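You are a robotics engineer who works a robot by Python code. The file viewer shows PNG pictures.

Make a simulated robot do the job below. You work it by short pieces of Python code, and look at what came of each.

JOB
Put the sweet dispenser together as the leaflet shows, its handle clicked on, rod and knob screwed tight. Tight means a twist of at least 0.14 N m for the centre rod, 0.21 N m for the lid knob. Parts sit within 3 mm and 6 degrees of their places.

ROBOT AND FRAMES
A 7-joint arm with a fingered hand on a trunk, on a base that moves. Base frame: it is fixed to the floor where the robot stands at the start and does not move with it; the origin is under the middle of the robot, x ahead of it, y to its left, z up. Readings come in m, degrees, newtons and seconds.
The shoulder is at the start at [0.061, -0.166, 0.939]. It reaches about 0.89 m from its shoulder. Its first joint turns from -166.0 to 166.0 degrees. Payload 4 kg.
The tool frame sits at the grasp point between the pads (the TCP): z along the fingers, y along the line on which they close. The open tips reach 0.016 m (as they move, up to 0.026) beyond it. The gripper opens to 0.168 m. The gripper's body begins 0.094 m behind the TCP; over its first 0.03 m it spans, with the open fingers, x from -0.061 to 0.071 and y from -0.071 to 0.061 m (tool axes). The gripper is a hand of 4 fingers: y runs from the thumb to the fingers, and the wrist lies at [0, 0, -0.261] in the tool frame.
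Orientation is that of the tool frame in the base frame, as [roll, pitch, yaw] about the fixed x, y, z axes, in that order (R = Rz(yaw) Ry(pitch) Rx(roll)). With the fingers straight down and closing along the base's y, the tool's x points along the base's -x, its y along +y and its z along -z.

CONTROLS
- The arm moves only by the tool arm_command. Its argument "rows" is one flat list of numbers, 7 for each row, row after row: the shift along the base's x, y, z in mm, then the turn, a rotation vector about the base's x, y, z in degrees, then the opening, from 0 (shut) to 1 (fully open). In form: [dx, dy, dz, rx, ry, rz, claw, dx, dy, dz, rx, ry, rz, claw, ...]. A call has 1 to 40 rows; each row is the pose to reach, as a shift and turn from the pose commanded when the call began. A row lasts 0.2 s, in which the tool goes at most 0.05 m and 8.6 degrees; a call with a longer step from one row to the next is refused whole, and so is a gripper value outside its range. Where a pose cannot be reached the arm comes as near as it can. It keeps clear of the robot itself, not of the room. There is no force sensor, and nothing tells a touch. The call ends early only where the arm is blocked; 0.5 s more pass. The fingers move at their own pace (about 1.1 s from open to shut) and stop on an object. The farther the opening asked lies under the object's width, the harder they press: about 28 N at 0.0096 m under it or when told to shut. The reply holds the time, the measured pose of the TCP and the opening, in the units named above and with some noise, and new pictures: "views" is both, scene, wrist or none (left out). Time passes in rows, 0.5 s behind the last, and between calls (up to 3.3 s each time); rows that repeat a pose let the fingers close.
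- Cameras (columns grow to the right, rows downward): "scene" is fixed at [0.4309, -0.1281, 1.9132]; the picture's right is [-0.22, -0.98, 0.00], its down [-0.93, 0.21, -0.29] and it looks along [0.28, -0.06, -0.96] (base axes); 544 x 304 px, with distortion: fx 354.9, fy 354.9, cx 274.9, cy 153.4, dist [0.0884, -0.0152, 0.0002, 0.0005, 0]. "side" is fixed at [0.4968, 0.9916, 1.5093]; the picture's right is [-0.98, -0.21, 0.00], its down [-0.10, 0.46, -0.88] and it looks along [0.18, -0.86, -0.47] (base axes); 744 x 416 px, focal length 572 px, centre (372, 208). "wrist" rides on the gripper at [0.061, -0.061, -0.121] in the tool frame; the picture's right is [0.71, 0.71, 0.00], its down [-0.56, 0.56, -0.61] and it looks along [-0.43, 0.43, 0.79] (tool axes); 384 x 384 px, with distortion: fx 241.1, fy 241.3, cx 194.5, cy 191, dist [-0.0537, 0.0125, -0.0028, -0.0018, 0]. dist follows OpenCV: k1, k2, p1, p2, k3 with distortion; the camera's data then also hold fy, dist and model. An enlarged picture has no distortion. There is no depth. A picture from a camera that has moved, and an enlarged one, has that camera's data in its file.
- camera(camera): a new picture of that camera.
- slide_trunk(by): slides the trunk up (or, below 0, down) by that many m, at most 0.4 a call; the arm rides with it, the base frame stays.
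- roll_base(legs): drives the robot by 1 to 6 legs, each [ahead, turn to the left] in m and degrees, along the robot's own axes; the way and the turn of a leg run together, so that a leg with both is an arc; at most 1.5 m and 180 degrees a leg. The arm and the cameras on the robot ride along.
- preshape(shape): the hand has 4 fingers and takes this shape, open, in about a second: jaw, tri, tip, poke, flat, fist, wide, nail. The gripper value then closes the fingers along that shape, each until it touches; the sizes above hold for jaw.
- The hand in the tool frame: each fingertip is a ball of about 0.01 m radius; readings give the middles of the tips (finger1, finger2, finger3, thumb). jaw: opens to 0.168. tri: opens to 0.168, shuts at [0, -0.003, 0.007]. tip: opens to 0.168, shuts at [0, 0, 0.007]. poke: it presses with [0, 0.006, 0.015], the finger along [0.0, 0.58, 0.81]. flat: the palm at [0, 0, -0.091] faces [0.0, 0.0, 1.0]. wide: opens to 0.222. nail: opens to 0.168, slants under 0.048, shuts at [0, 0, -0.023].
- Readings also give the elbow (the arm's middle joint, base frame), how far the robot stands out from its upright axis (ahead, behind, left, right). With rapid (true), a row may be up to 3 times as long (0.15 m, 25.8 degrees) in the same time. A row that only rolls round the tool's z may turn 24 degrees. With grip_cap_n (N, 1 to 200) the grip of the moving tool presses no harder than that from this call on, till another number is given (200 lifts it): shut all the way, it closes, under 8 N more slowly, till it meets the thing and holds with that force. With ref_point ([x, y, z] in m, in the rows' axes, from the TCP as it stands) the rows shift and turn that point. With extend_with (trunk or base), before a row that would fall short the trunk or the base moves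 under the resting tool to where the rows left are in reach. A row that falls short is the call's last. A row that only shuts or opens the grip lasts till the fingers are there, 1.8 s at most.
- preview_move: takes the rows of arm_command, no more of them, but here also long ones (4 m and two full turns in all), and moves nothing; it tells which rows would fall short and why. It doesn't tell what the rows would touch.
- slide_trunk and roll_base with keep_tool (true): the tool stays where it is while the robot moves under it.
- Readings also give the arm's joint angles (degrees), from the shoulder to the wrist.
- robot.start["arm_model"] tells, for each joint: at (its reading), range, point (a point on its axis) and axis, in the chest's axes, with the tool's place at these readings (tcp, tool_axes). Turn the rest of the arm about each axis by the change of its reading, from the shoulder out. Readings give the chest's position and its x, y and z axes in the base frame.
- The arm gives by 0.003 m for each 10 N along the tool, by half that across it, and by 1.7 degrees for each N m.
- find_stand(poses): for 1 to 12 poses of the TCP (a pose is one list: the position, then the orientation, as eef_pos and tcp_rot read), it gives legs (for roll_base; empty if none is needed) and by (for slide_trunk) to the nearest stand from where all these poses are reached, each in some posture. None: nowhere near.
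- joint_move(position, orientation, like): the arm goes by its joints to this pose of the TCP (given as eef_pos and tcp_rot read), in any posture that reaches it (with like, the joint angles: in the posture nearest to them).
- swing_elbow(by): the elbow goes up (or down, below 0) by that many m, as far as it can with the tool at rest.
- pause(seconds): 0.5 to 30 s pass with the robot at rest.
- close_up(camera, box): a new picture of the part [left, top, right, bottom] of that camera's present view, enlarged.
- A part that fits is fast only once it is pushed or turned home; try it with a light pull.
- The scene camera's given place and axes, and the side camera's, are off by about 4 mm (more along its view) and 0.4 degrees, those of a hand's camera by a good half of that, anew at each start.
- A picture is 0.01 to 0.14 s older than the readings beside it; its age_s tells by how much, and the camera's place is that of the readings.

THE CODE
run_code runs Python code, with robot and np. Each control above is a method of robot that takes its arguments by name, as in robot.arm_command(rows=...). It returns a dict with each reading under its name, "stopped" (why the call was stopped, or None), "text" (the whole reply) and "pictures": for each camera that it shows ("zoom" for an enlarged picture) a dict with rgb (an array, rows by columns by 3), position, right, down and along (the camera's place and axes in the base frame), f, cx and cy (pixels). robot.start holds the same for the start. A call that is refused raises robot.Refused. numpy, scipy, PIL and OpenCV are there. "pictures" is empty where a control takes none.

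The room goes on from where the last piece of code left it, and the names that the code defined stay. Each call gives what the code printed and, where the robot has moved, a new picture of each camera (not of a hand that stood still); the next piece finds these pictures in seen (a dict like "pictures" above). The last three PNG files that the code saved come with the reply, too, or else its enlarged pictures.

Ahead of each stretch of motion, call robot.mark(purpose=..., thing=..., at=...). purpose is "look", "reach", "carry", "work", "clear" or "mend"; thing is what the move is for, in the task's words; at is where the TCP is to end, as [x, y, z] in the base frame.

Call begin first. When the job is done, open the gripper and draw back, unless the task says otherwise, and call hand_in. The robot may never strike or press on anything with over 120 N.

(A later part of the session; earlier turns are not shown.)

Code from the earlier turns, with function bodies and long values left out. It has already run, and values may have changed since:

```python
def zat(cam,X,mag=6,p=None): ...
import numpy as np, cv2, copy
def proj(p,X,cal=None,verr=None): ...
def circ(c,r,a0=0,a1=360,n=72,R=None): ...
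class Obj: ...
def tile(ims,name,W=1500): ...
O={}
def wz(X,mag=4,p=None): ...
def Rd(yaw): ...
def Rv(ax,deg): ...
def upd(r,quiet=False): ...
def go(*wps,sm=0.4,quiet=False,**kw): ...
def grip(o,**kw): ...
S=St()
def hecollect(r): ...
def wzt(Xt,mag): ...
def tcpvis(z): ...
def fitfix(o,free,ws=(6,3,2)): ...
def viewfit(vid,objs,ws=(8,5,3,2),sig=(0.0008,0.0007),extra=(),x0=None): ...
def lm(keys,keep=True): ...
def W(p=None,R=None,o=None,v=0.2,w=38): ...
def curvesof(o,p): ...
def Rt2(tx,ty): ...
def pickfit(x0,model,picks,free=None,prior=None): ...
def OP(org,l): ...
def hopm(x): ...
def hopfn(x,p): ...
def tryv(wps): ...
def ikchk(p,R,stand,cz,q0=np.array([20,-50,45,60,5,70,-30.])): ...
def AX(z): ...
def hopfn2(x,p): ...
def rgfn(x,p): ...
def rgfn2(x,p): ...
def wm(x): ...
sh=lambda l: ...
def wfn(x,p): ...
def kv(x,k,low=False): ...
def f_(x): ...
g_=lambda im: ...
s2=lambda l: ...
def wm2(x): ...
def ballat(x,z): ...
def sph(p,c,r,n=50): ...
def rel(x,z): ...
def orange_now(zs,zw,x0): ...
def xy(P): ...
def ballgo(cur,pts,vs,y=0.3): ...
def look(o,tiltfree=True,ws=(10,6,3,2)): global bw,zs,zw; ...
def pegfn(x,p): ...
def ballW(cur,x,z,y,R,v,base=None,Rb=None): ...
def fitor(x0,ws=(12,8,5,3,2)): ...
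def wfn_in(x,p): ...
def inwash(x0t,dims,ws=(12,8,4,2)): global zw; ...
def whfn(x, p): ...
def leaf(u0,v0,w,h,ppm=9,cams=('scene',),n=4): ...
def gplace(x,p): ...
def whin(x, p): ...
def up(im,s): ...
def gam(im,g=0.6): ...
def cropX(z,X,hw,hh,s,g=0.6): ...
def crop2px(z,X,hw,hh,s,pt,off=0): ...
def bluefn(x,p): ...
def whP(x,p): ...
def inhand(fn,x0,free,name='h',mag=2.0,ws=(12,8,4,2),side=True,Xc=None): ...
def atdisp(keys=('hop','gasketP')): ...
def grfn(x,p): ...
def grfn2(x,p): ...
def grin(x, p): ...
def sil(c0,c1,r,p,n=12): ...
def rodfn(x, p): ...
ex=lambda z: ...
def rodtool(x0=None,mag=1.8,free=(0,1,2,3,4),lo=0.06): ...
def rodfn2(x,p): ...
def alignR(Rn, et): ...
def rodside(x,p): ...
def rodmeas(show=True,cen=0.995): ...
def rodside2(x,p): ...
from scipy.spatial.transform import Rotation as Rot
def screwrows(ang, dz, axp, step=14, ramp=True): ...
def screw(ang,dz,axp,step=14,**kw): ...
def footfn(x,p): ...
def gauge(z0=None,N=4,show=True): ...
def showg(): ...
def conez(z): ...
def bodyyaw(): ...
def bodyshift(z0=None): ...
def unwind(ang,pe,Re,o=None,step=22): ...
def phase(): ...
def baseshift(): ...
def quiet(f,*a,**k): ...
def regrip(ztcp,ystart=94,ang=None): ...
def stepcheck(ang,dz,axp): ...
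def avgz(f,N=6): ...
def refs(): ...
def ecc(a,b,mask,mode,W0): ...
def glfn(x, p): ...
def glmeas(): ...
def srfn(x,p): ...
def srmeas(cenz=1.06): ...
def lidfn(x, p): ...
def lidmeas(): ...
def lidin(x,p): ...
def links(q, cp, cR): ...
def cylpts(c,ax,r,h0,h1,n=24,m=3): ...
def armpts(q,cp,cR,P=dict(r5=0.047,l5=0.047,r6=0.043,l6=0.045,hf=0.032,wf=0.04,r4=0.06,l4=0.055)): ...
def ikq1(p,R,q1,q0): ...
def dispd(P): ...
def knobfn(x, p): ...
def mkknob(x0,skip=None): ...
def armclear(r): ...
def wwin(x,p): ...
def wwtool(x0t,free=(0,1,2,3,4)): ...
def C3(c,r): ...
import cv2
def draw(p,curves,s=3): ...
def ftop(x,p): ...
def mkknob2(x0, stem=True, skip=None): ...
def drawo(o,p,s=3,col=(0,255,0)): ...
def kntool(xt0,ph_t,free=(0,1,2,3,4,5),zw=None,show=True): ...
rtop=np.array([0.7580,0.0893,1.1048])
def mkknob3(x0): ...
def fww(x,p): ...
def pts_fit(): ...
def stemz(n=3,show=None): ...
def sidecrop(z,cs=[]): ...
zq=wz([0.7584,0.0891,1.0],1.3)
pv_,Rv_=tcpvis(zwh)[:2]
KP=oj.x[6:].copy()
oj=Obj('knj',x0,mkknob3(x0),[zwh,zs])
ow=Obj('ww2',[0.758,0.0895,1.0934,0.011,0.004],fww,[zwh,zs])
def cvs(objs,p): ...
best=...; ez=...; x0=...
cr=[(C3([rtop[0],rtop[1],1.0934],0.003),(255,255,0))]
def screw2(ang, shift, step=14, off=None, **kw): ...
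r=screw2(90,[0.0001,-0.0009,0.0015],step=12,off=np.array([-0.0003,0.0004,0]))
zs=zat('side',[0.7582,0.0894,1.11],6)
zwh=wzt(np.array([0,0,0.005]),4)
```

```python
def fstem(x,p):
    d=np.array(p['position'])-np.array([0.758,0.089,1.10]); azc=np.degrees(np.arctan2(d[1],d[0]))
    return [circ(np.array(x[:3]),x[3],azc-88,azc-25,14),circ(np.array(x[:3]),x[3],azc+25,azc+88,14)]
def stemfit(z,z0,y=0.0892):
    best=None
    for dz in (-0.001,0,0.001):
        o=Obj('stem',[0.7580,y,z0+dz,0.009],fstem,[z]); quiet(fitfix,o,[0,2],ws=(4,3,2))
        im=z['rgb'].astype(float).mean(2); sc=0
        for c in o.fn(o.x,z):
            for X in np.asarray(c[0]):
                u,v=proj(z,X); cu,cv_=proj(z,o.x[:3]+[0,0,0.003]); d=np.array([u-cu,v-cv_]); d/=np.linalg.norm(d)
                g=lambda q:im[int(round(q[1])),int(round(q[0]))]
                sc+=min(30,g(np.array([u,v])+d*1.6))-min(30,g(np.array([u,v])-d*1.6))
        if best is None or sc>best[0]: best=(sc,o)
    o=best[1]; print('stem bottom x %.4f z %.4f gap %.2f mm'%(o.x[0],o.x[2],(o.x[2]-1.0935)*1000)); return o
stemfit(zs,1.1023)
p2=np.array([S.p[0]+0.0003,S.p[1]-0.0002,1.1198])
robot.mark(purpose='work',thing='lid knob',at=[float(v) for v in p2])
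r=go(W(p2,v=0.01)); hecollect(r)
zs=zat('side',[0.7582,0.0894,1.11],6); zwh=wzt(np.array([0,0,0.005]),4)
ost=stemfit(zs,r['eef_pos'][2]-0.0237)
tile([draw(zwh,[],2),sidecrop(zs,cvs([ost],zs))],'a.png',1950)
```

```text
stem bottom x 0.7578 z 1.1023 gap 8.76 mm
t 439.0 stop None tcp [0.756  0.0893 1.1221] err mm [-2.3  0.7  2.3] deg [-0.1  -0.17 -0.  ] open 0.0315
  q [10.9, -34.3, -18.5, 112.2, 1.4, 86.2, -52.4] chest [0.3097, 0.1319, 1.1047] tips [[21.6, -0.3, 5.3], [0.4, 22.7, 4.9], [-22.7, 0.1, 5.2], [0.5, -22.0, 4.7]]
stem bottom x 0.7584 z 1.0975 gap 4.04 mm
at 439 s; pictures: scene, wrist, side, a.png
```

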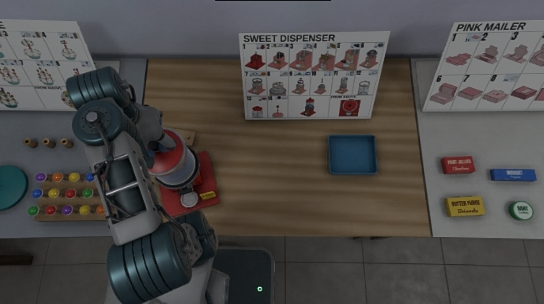

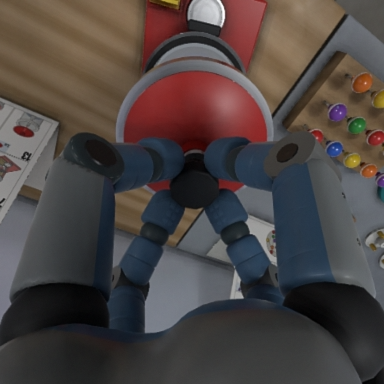

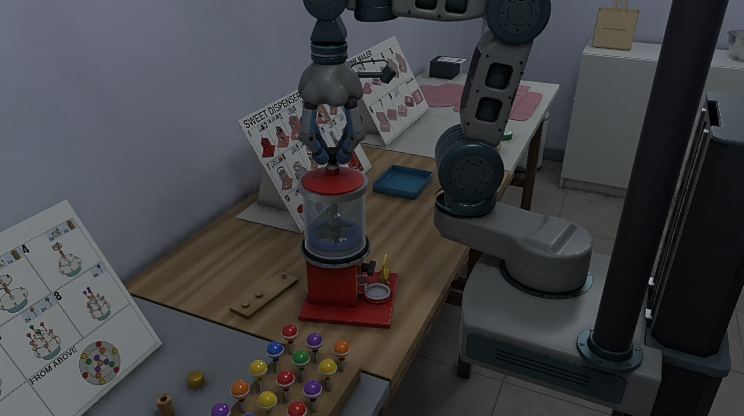

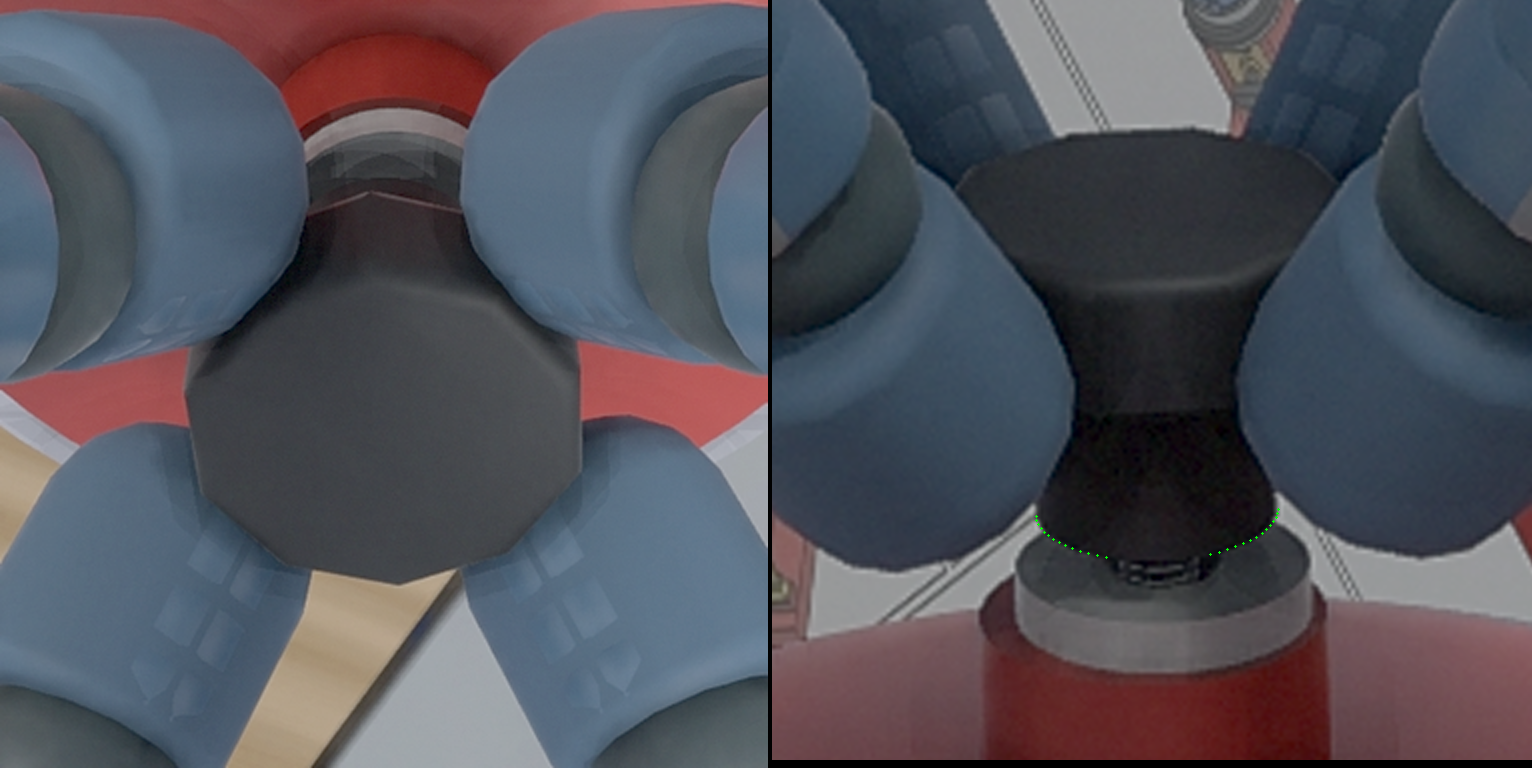

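```python
robot.mark(purpose='work',thing='lid knob',at=[0.7583,0.0887,1.1195])
r=screw2(210,[0,0,-0.0003],step=16,off=np.array([-0.0003,0.0004,0])); hecollect(r)
zs=zat('side',[0.7582,0.0894,1.11],6); zwh=wzt(np.array([0,0,0.005]),4)
tile([draw(zwh,[],2),sidecrop(zs,cvs([ost],zs))],'a.png',1950)
```

```text
t 442.5 stop None tcp [0.7574 0.0879 1.1201] err mm [-1.9 -0.8  0.6] deg [ 0.09  0.05 -0.3 ] open 0.0312
  q [-22.8, 24.1, -20.0, 113.6, -1.8, 86.6, 136.3] chest [0.3098, 0.132, 1.1047] tips [[21.9, -0.5, 5.3], [0.4, 22.7, 4.9], [-22.7, 0.1, 5.2], [0.5, -22.0, 4.7]]
at 442 s; pictures: scene, wrist, side, a.png
```

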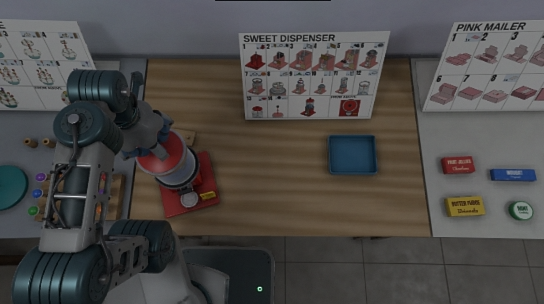

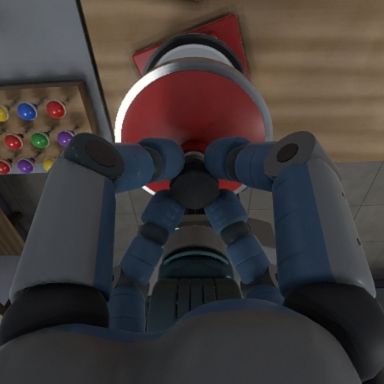

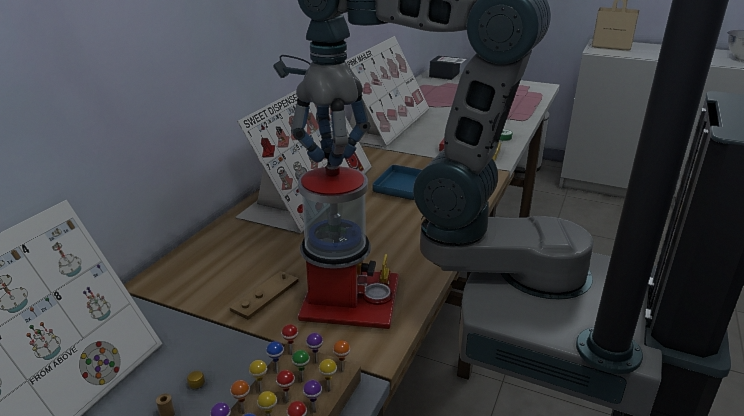

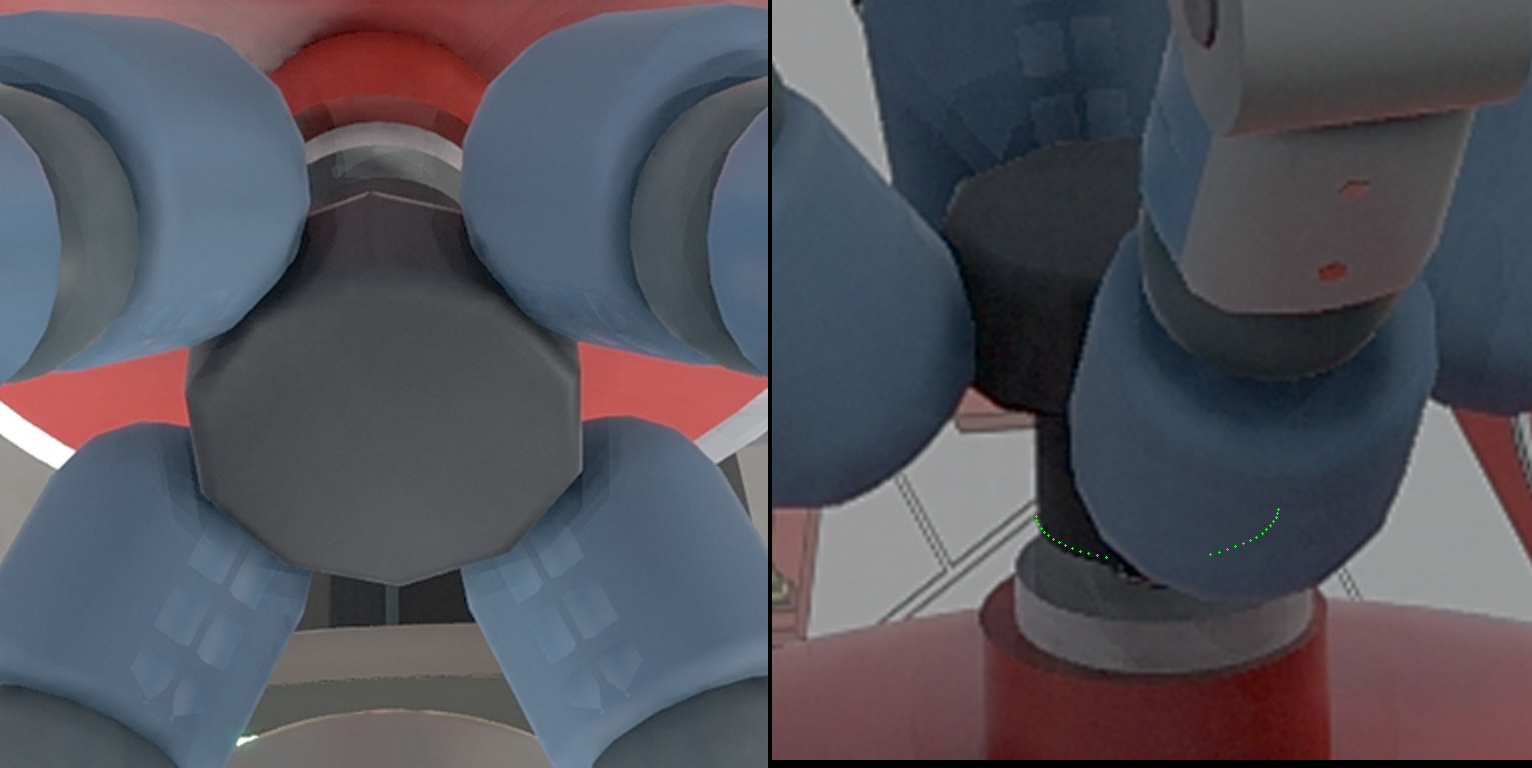

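```python
offk=np.array([-0.0003,0.0004,0]); axk=S.p+S.R@offk; print(axk)
zk_top=1.0970+0.0239
robot.mark(purpose='work',thing='lid knob',at=[float(axk[0]),float(axk[1]),zk_top])
r=grip(0.045)
Re=Rd(91); pe=axk-Re@offk; pe[2]=zk_top+0.0003
r=unwind(330,pe,Re); hecollect(r)
zs=zat('side',[0.7582,0.0894,1.11],6); zwh=wzt(np.array([0,0,0.005]),4)
pv_,Rv_=tcpvis(zwh)[:2]
def knobw(zwh,ztop,ph0=None):
    best=None
    for ph in np.radians([0,9,18,27]):
        x0=np.r_[0.7580,0.0893,ztop,0,0,ph,KP]
        pv_,Rv_=tcpvis(zwh)[:2]; x0[:2]=pv_[:2]
        o=Obj('kn',x0,mkknob2(x0,stem=False),[zwh]); quiet(fitfix,o,[0,1,5],ws=(12,8,5,3))
        im=cv2.GaussianBlur(zwh['rgb'].astype(np.float32),(0,0),0.8); G=np.sqrt((cv2.Sobel(im,-1,1,0)**2+cv2.Sobel(im,-1,0,1)**2).sum(2))
        sc=np.mean([min(G[int(round(v)),int(round(u))],80) for c in o.fn(o.x,zwh) for u,v in [proj(zwh,X) for X in np.asarray(c[0])]])
        if best is None or sc>best[0]: best=(sc,o)
    o=best[1]; print('knob',o.x[:3].round(4),'phase %.1f'%(np.degrees(o.x[5])%36),'tool',(Rv_.T@(o.x[:3]-pv_)*1000).round(2),'score',round(best[0]))
    return o
ok_=knobw(zwh,zk_top)
tile([draw(zwh,cvs([ok_],zwh),2),sidecrop(zs,cvs([ost],zs))],'a.png',1950)
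```

```text
[0.7588 0.0888 1.1195]
t 443.4 stop None tcp [0.7566 0.0893 1.119 ] err mm [-2.7  0.6 -0.5] deg [ 0.03  0.14 -0.2 ] open 0.0458
  q [-22.8, 23.9, -20.0, 113.8, -1.4, 86.5, 136.0] chest [0.3099, 0.132, 1.1047] tips [[31.2, 0.1, 5.7], [0.5, 31.3, 6.2], [-31.2, 0.6, 5.9], [0.1, -32.0, 5.8]]
t 447.0 stop None tcp [0.7566 0.0899 1.1204] err mm [-2.6  1.4 -0.8] deg [-0.01  0.4   0.2 ] open 0.0441
  q [24.7, -53.5, -12.0, 106.3, -1.5, 85.9, -164.3] chest [0.3098, 0.1319, 1.1041] tips [[31.6, 0.5, 7.9], [0.2, 31.8, 6.5], [-32.1, 0.0, 6.3], [-0.4, -31.7, 7.7]]
knob [0.7587 0.089  1.1209] phase 27.0 tool [ 0.26  0.15 -0.15] score 77
at 447 s; pictures: scene, wrist, side, a.png
```

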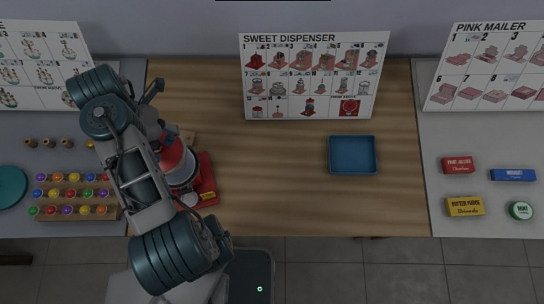

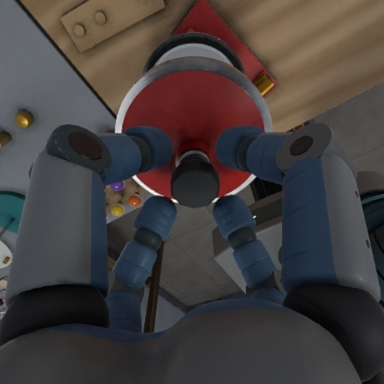

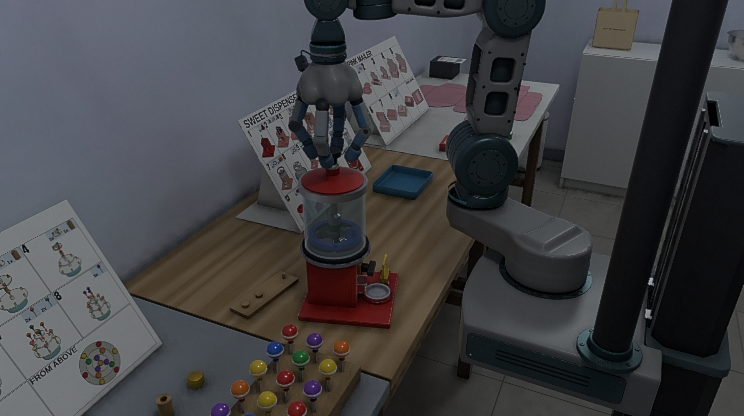

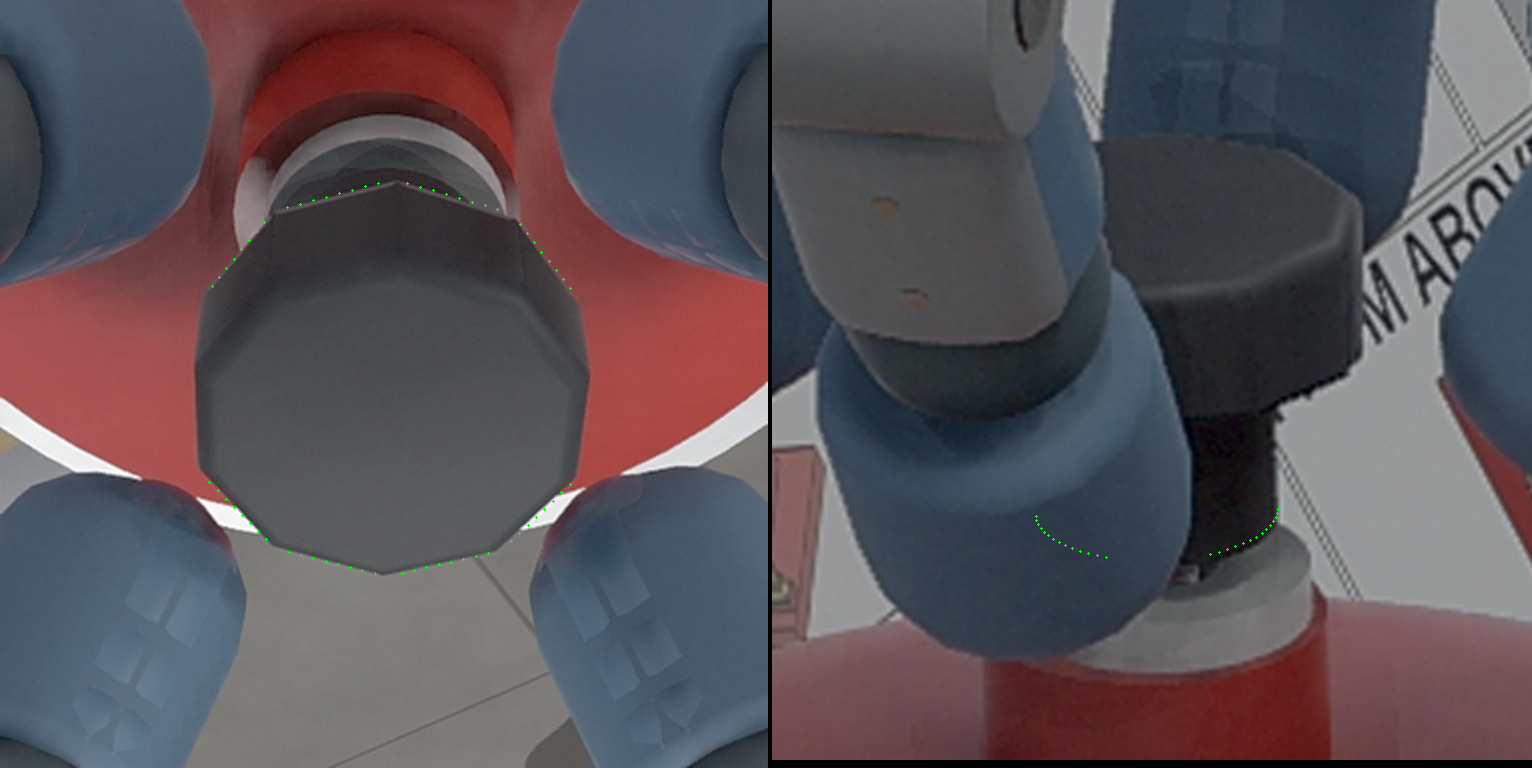

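```python
def stroke(ang,cap=12,dz=None):
    r=grip(0.015 if cap<100 else 0.0,grip_cap_n=cap)
    z0=wzt(np.array([0,0,0.005]),4)
    r=screw2(ang,[0,0,-(ang/360*0.001) if dz is None else -dz],step=20,off=offk); hecollect(r)
    z1=wzt(np.array([0,0,0.005]),4)
    return r,z0,z1
r,z0,z1=stroke(345)
zs=zat('side',[0.7582,0.0894,1.11],6)
tile([draw(z0,[],1),draw(z1,[],1),sidecrop(zs,cvs([ost],zs))],'a.png',1950)
```

```text
t 448.3 stop None tcp [0.7566 0.0895 1.1203] err mm [-2.6  1.  -0.9] deg [ 0.1  0.2 -0.2] open 0.0283
  q [24.7, -53.4, -12.1, 106.5, -1.7, 85.8, -163.8] chest [0.31, 0.1318, 1.1041] tips [[23.1, 0.2, 6.8], [0.2, 23.3, 5.0], [-23.2, 0.3, 6.6], [-0.3, -21.3, 5.8]]
t 452.6 stop None tcp [0.7573 0.0894 1.1196] err mm [-1.9  0.8 -0.6] deg [-0.   0.  -0.2] open 0.0283
  q [-24.8, 26.9, -19.6, 113.4, -0.4, 86.3, 149.1] chest [0.3098, 0.1319, 1.1045] tips [[21.4, 0.1, 6.3], [0.2, 23.3, 5.0], [-23.2, 0.3, 6.6], [-0.3, -21.3, 5.8]]
at 453 s; pictures: scene, wrist, side, a.png
```

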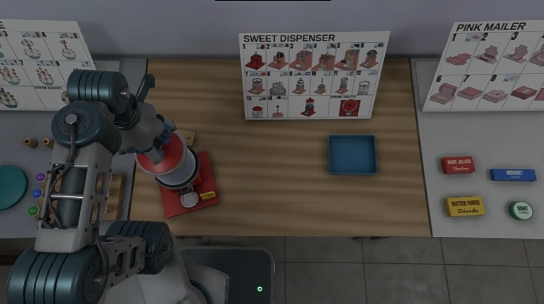

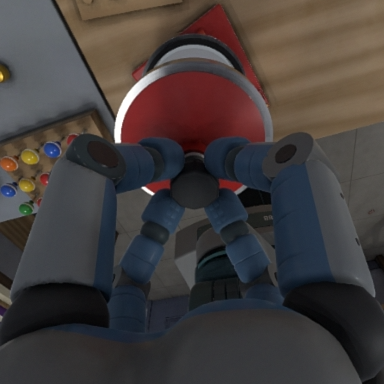

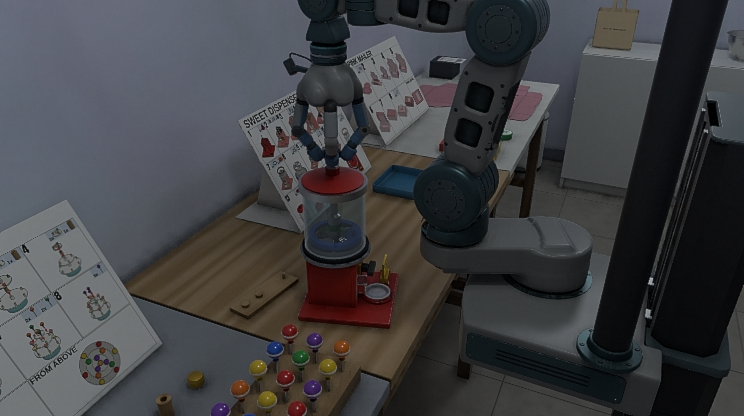

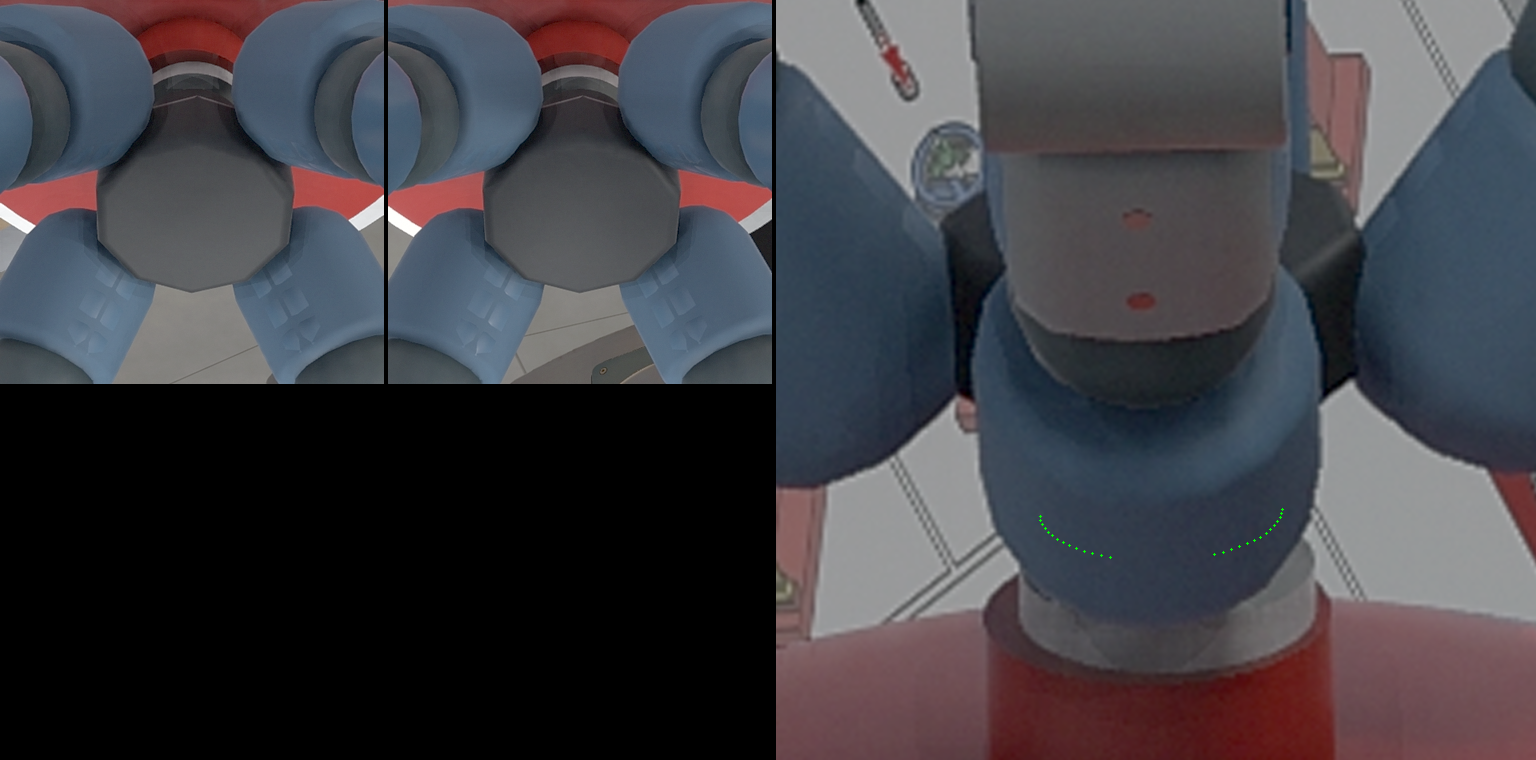

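```python
def fstem_r(x,p):
    d=np.array(p['position'])-np.array([0.758,0.089,1.10]); azc=np.degrees(np.arctan2(d[1],d[0]))
    return [circ(np.array(x[:3]),x[3],azc+20,azc+88,20)]
def back(ztop,ang=345,yaw=91):
    r=grip(0.045)
    Re=Rd(yaw); pe=axk-Re@offk; pe[2]=ztop+0.0003
    r=unwind(ang,pe,Re); hecollect(r)
    zs=zat('side',[0.7582,0.0894,1.11],6); zwh=wzt(np.array([0,0,0.005]),4)
    ok_=knobw(zwh,ztop)
    o=Obj('stem',[0.7584,0.0892,ztop-0.0239,0.009],fstem_r,[zs]); quiet(fitfix,o,[0,2],ws=(3,2))
    print('stem bottom',o.x.round(4),'gap %.2f'%((o.x[2]-1.0935)*1000))
    tile([draw(zwh,cvs([ok_],zwh),2),sidecrop(zs,cvs([o],zs))],'a.png',1950)
    return r,ok_,o
zk_top-=0.00096
r,ok_,os_=back(zk_top)
```

```text
t 453.7 stop None tcp [0.7569 0.0895 1.1201] err mm [-2.3  0.9 -0.1] deg [-0.1  -0.03  0.1 ] open 0.0461
  q [-24.8, 26.6, -19.6, 113.2, 0.2, 86.4, 148.5] chest [0.3099, 0.132, 1.1045] tips [[32.0, 0.0, 6.9], [-0.3, 31.9, 7.2], [-32.0, -0.1, 6.3], [-0.7, -32.2, 6.2]]
t 457.6 stop None tcp [0.7566 0.0884 1.1198] err mm [-2.6 -0.1 -0.4] deg [-0.   0.3 -0.1] open 0.0456
  q [25.2, -54.0, -11.9, 106.6, -1.7, 85.6, -163.8] chest [0.31, 0.1321, 1.1046] tips [[32.0, 0.0, 6.9], [-0.3, 31.9, 7.2], [-31.6, -0.3, 7.3], [-0.7, -32.2, 6.2]]
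knob [0.7596 0.0884 1.1199] phase 6.4 tool [-0.39 -0.38 -0.59] score 78
stem bottom [0.7585 0.0892 1.0959 0.009 ] gap 2.38
at 458 s; pictures: scene, wrist, side, a.png
```

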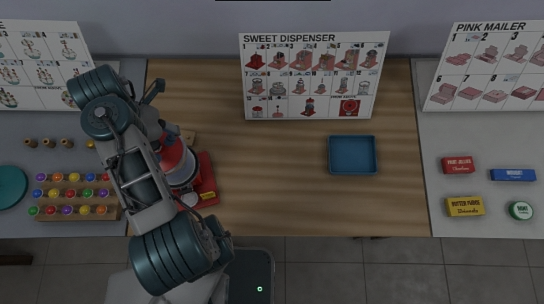

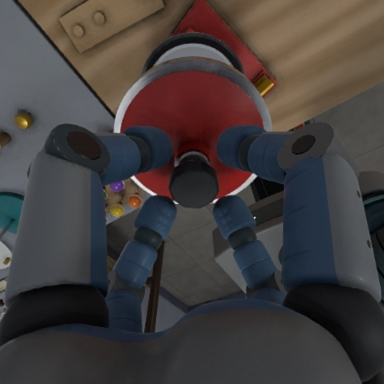

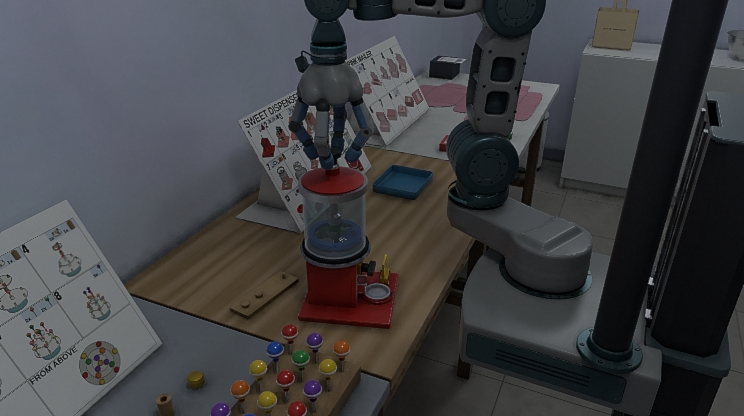

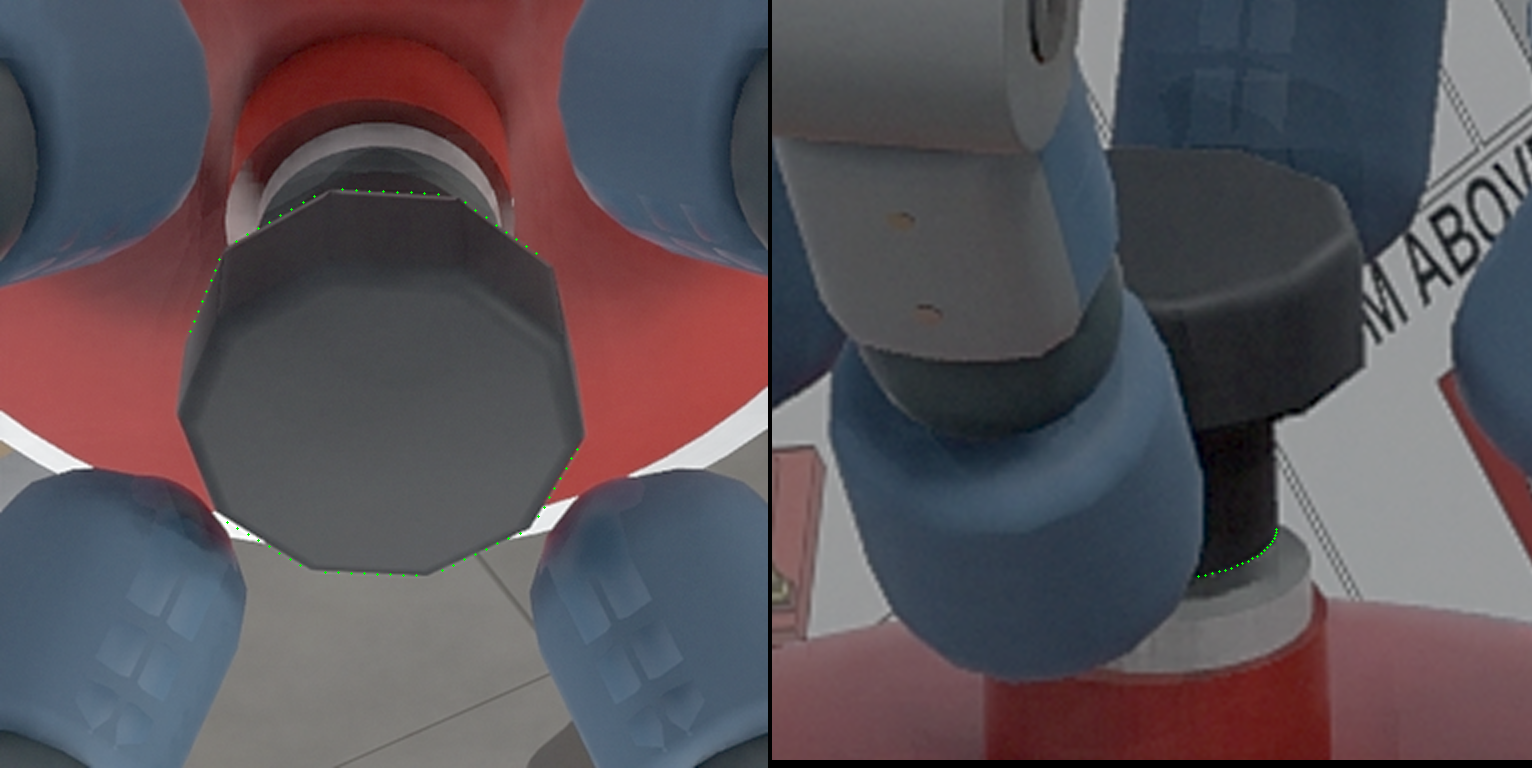

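```python
r,z0,z1=stroke(345)
zk_top-=0.00096
r,ok_,os_=back(zk_top)
```

```text
t 458.7 stop None tcp [0.7568 0.0886 1.1194] err mm [-2.4  0.1 -0.8] deg [ 0.09  0.4  -0.3 ] open 0.0275
  q [25.1, -53.9, -11.9, 106.7, -1.8, 85.5, -163.4] chest [0.3099, 0.1319, 1.1046] tips [[23.2, -0.1, 6.9], [0.4, 23.7, 5.9], [-22.1, 0.7, 6.9], [0.1, -23.5, 5.7]]
t 463.0 stop None tcp [0.7571 0.0898 1.1189] err mm [-2.1  1.2 -0.4] deg [ 0.23  0.27 -0.2 ] open 0.0275
  q [-25.0, 28.0, -19.4, 113.5, -2.2, 86.2, 150.0] chest [0.3099, 0.1319, 1.1049] tips [[22.3, -0.6, 7.0], [0.4, 21.5, 5.5], [-22.1, 0.7, 6.9], [0.2, -21.9, 6.1]]
t 464.0 stop None tcp [0.7571 0.0899 1.1189] err mm [-2.1  1.3 -0.4] deg [ 0.26  0.18 -0.1 ] open 0.0462
  q [-25.0, 27.8, -19.4, 113.5, -1.9, 86.2, 149.6] chest [0.3099, 0.132, 1.1048] tips [[32.3, 0.1, 6.3], [0.2, 32.3, 6.7], [-32.3, -0.8, 5.9], [-0.3, -32.2, 6.4]]
t 467.8 stop None tcp [0.7573 0.0897 1.1191] err mm [-1.9  1.2 -0.2] deg [-0.01  0.4  -0.2 ] open 0.046
  q [25.0, -54.3, -11.8, 106.7, -0.4, 85.5, -164.7] chest [0.3099, 0.1319, 1.1044] tips [[32.3, 0.1, 6.3], [0.2, 32.3, 6.7], [-32.3, 0.2, 6.9], [-0.3, -32.2, 6.4]]
knob [0.7577 0.0894 1.119 ] phase 21.5 tool [-0.12 -0.03 -0.72] score 77
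stem bottom [0.7585 0.0892 1.095  0.009 ] gap 1.47
at 468 s; pictures: scene, wrist, side, a.png
```

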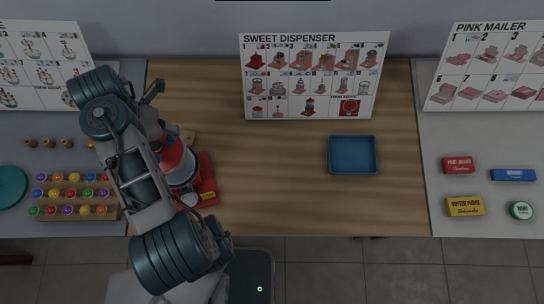

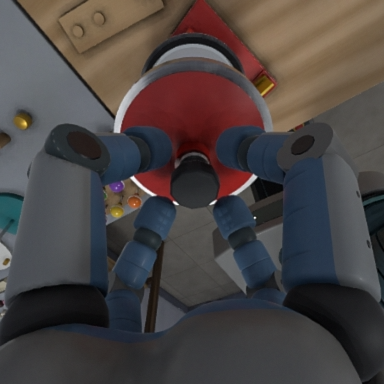

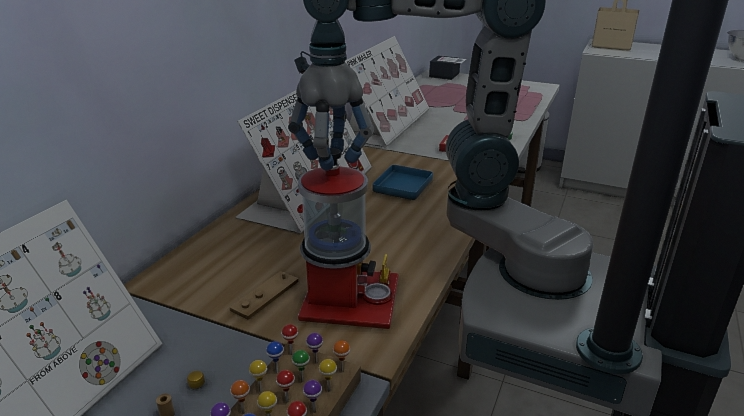

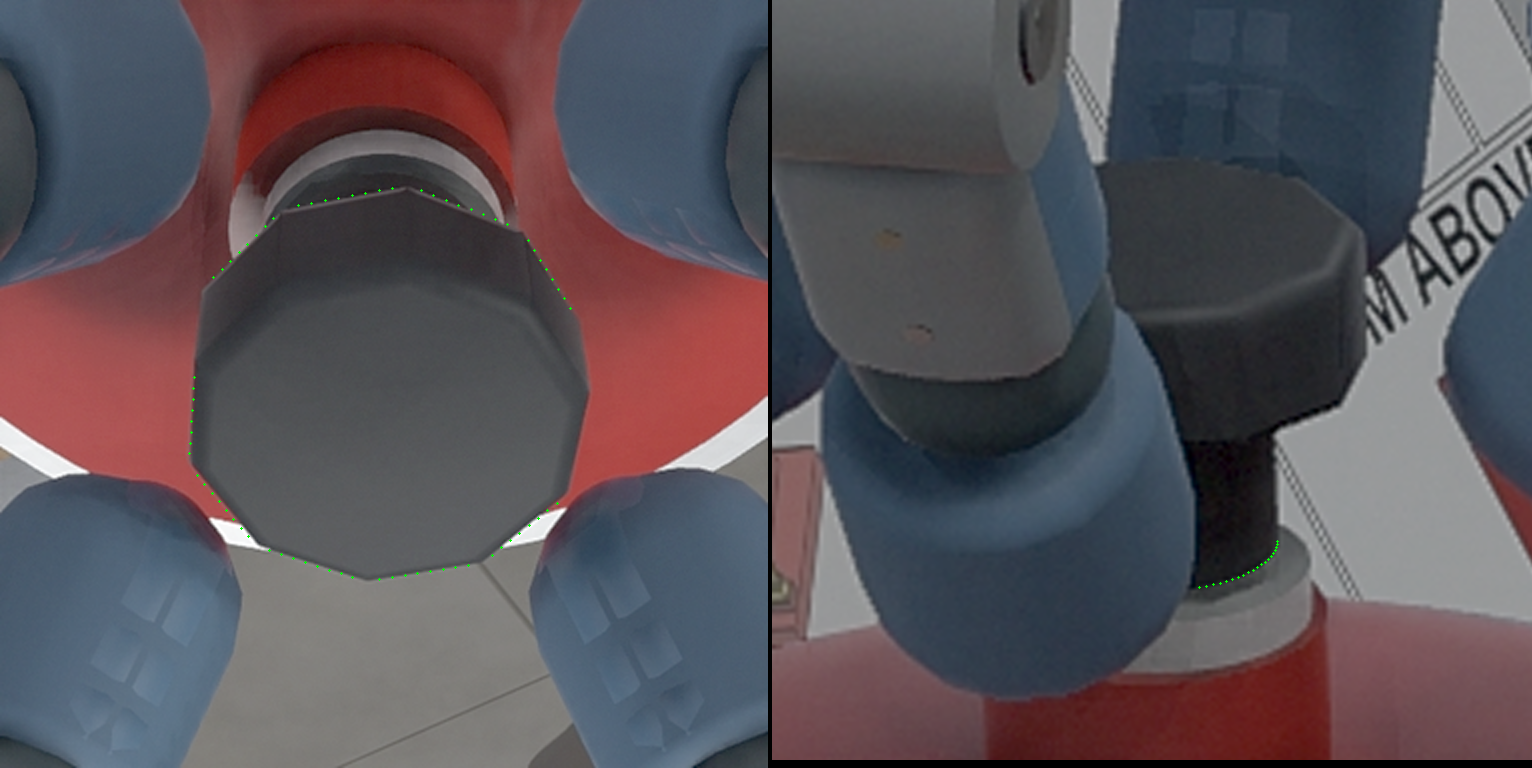

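```python
r,z0,z1=stroke(345)
zk_top-=0.00096
r,ok_,os_=back(zk_top)
```

```text
t 469.5 stop None tcp [0.7573 0.0896 1.1185] err mm [-1.9  1.1 -0.8] deg [-0.11  0.4  -0.4 ] open 0.0298
  q [25.0, -54.2, -11.9, 106.9, -0.5, 85.4, -164.2] chest [0.3101, 0.1319, 1.1043] tips [[22.2, -0.6, 5.6], [-0.4, 23.2, 6.3], [-23.0, -0.2, 5.5], [0.1, -22.6, 6.0]]
t 473.7 stop None tcp [0.757  0.0898 1.117 ] err mm [-2.2  1.2 -1.3] deg [ 0.21  0.37 -0.2 ] open 0.0298
  q [-24.6, 27.4, -19.4, 113.7, -2.1, 86.1, 150.1] chest [0.3101, 0.132, 1.1048] tips [[22.2, -0.6, 5.6], [-0.4, 23.2, 6.3], [-23.0, -0.2, 5.5], [0.1, -22.6, 6.0]]
t 475.2 stop None tcp [0.7577 0.0876 1.1187] err mm [-1.5 -1.   0.4] deg [0.14 0.25 0.  ] open 0.0448
  q [-24.5, 27.2, -19.4, 113.6, -1.9, 86.2, 149.7] chest [0.3099, 0.1319, 1.1049] tips [[32.3, 0.3, 6.0], [-0.3, 32.4, 6.0], [-32.2, 0.3, 7.1], [0.0, -32.3, 6.8]]
t 479.0 stop None tcp [0.7567 0.0897 1.1171] err mm [-2.5  1.2 -1.2] deg [-0.1  0.1 -0.1] open 0.0448
  q [25.2, -55.0, -12.0, 107.3, 0.9, 84.8, -165.5] chest [0.31, 0.132, 1.1049] tips [[32.3, -0.3, 6.8], [-0.3, 32.4, 6.0], [-32.2, 0.3, 7.1], [0.0, -32.3, 6.8]]
knob [0.7578 0.0878 1.118 ] phase 2.5 tool [-0.68  0.45 -0.46] score 78
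stem bottom [0.7585 0.0892 1.094  0.009 ] gap 0.52
at 479 s; pictures: scene, wrist, side, a.png
```

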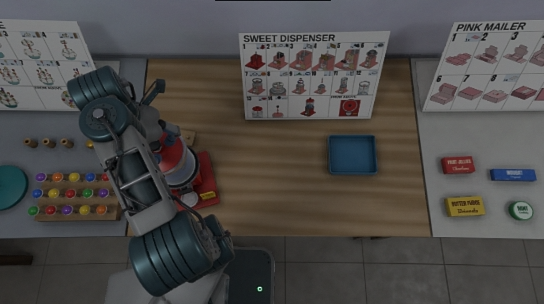

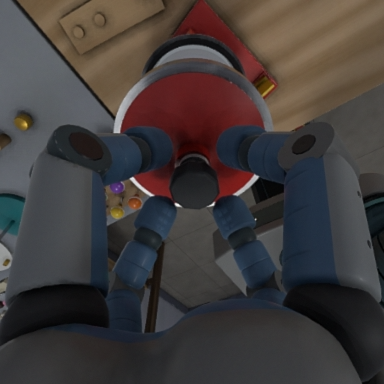

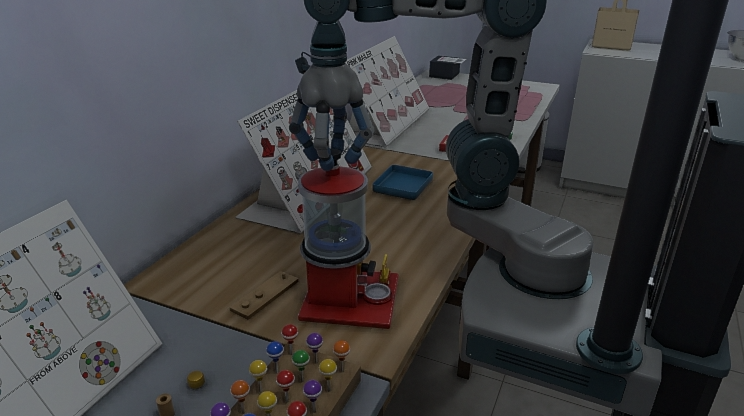

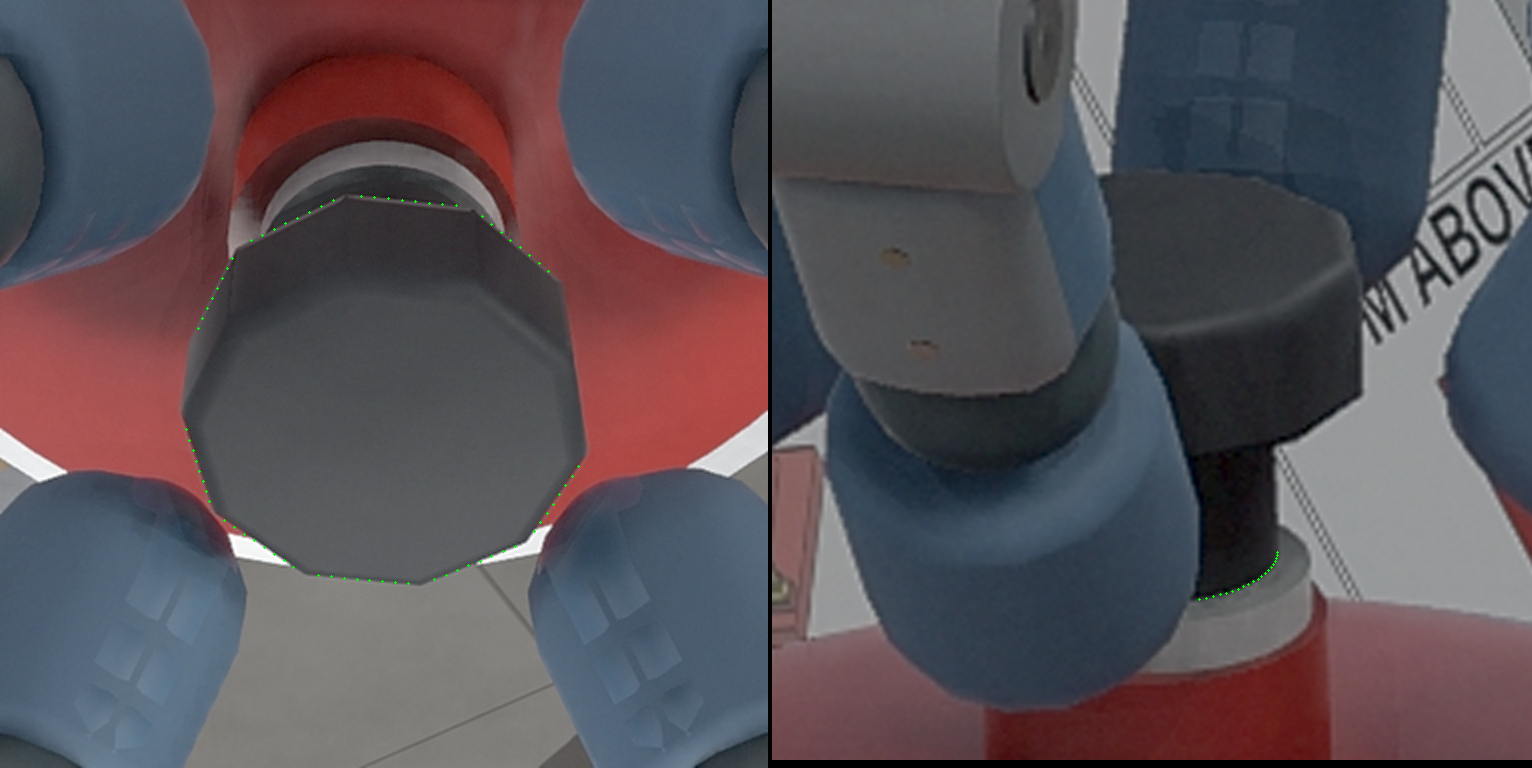

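```python
def phase_in_hand(z,ph0,xt0=np.array([-0.0005,0.0004,-0.0005])):
    pv_,Rv_=tcpvis(z)[:2]; best=None
    for dp in np.radians([0,9,18,27]):
        ph=ph0+dp
        x0=np.r_[pv_+Rv_@xt0,0,0,ph,KP]
        o=Obj('kn',x0,mkknob2(x0,stem=False,skip=lambda p,da:35<abs(da)<75),[z]); quiet(fitfix,o,[0,1,5],ws=(12,8,5,3))
        im=cv2.GaussianBlur(z['rgb'].astype(np.float32),(0,0),0.8); G=np.sqrt((cv2.Sobel(im,-1,1,0)**2+cv2.Sobel(im,-1,0,1)**2).sum(2))
        sc=np.mean([min(G[int(round(v)),int(round(u))],80) for c in o.fn(o.x,z) for u,v in [proj(z,X) for X in np.asarray(c[0])]])
        if best is None or sc>best[0]: best=(sc,o)
    o=best[1]; a=np.degrees(o.x[5]); h=np.degrees(np.arctan2(Rv_[1,0],Rv_[0,0]))
    print('world phase %.1f  in hand %.1f score %d'%(a%36,(a-h)%36,best[0])); return o
r,z0,z1=stroke(210,dz=0.0005)
a0=phase_in_hand(z0,0); a1=phase_in_hand(z1,0)
zs=zat('side',[0.7582,0.0894,1.11],6); ost2=stemfit(zs,1.0935)
tile([draw(z0,cvs([a0],z0),2),draw(z1,cvs([a1],z1),2)],'b.png',1950)
tile([sidecrop(zs,cvs([ost2],zs))],'a.png',1950)
```

```text
t 480.1 stop None tcp [0.757  0.0896 1.1168] err mm [-2.2  1.1 -1.5] deg [-0.1  0.2 -0.4] open 0.0261
  q [25.1, -54.8, -12.0, 107.3, 0.8, 84.8, -165.1] chest [0.3101, 0.1319, 1.1048] tips [[22.5, 0.2, 5.3], [-0.4, 24.4, 7.0], [-23.6, 0.3, 7.4], [-0.1, -21.4, 7.6]]
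t 483.7 stop None tcp [0.7561 0.0898 1.1161] err mm [-2.5  0.5 -1.7] deg [-0.22  0.01  0.1 ] open 0.0262
  q [-2.0, -13.9, -21.7, 115.5, 3.6, 86.2, 27.9] chest [0.3101, 0.1319, 1.1041] tips [[22.0, -0.2, 6.3], [0.9, 23.2, 6.1], [-23.6, 0.3, 7.4], [-0.1, -21.4, 7.6]]
world phase 2.1  in hand 19.5 score 64
world phase 10.3  in hand 21.2 score 58
stem bottom x 0.7584 z 1.0936 gap 0.11 mm
at 484 s; pictures: scene, wrist, side, b.png, a.png
```

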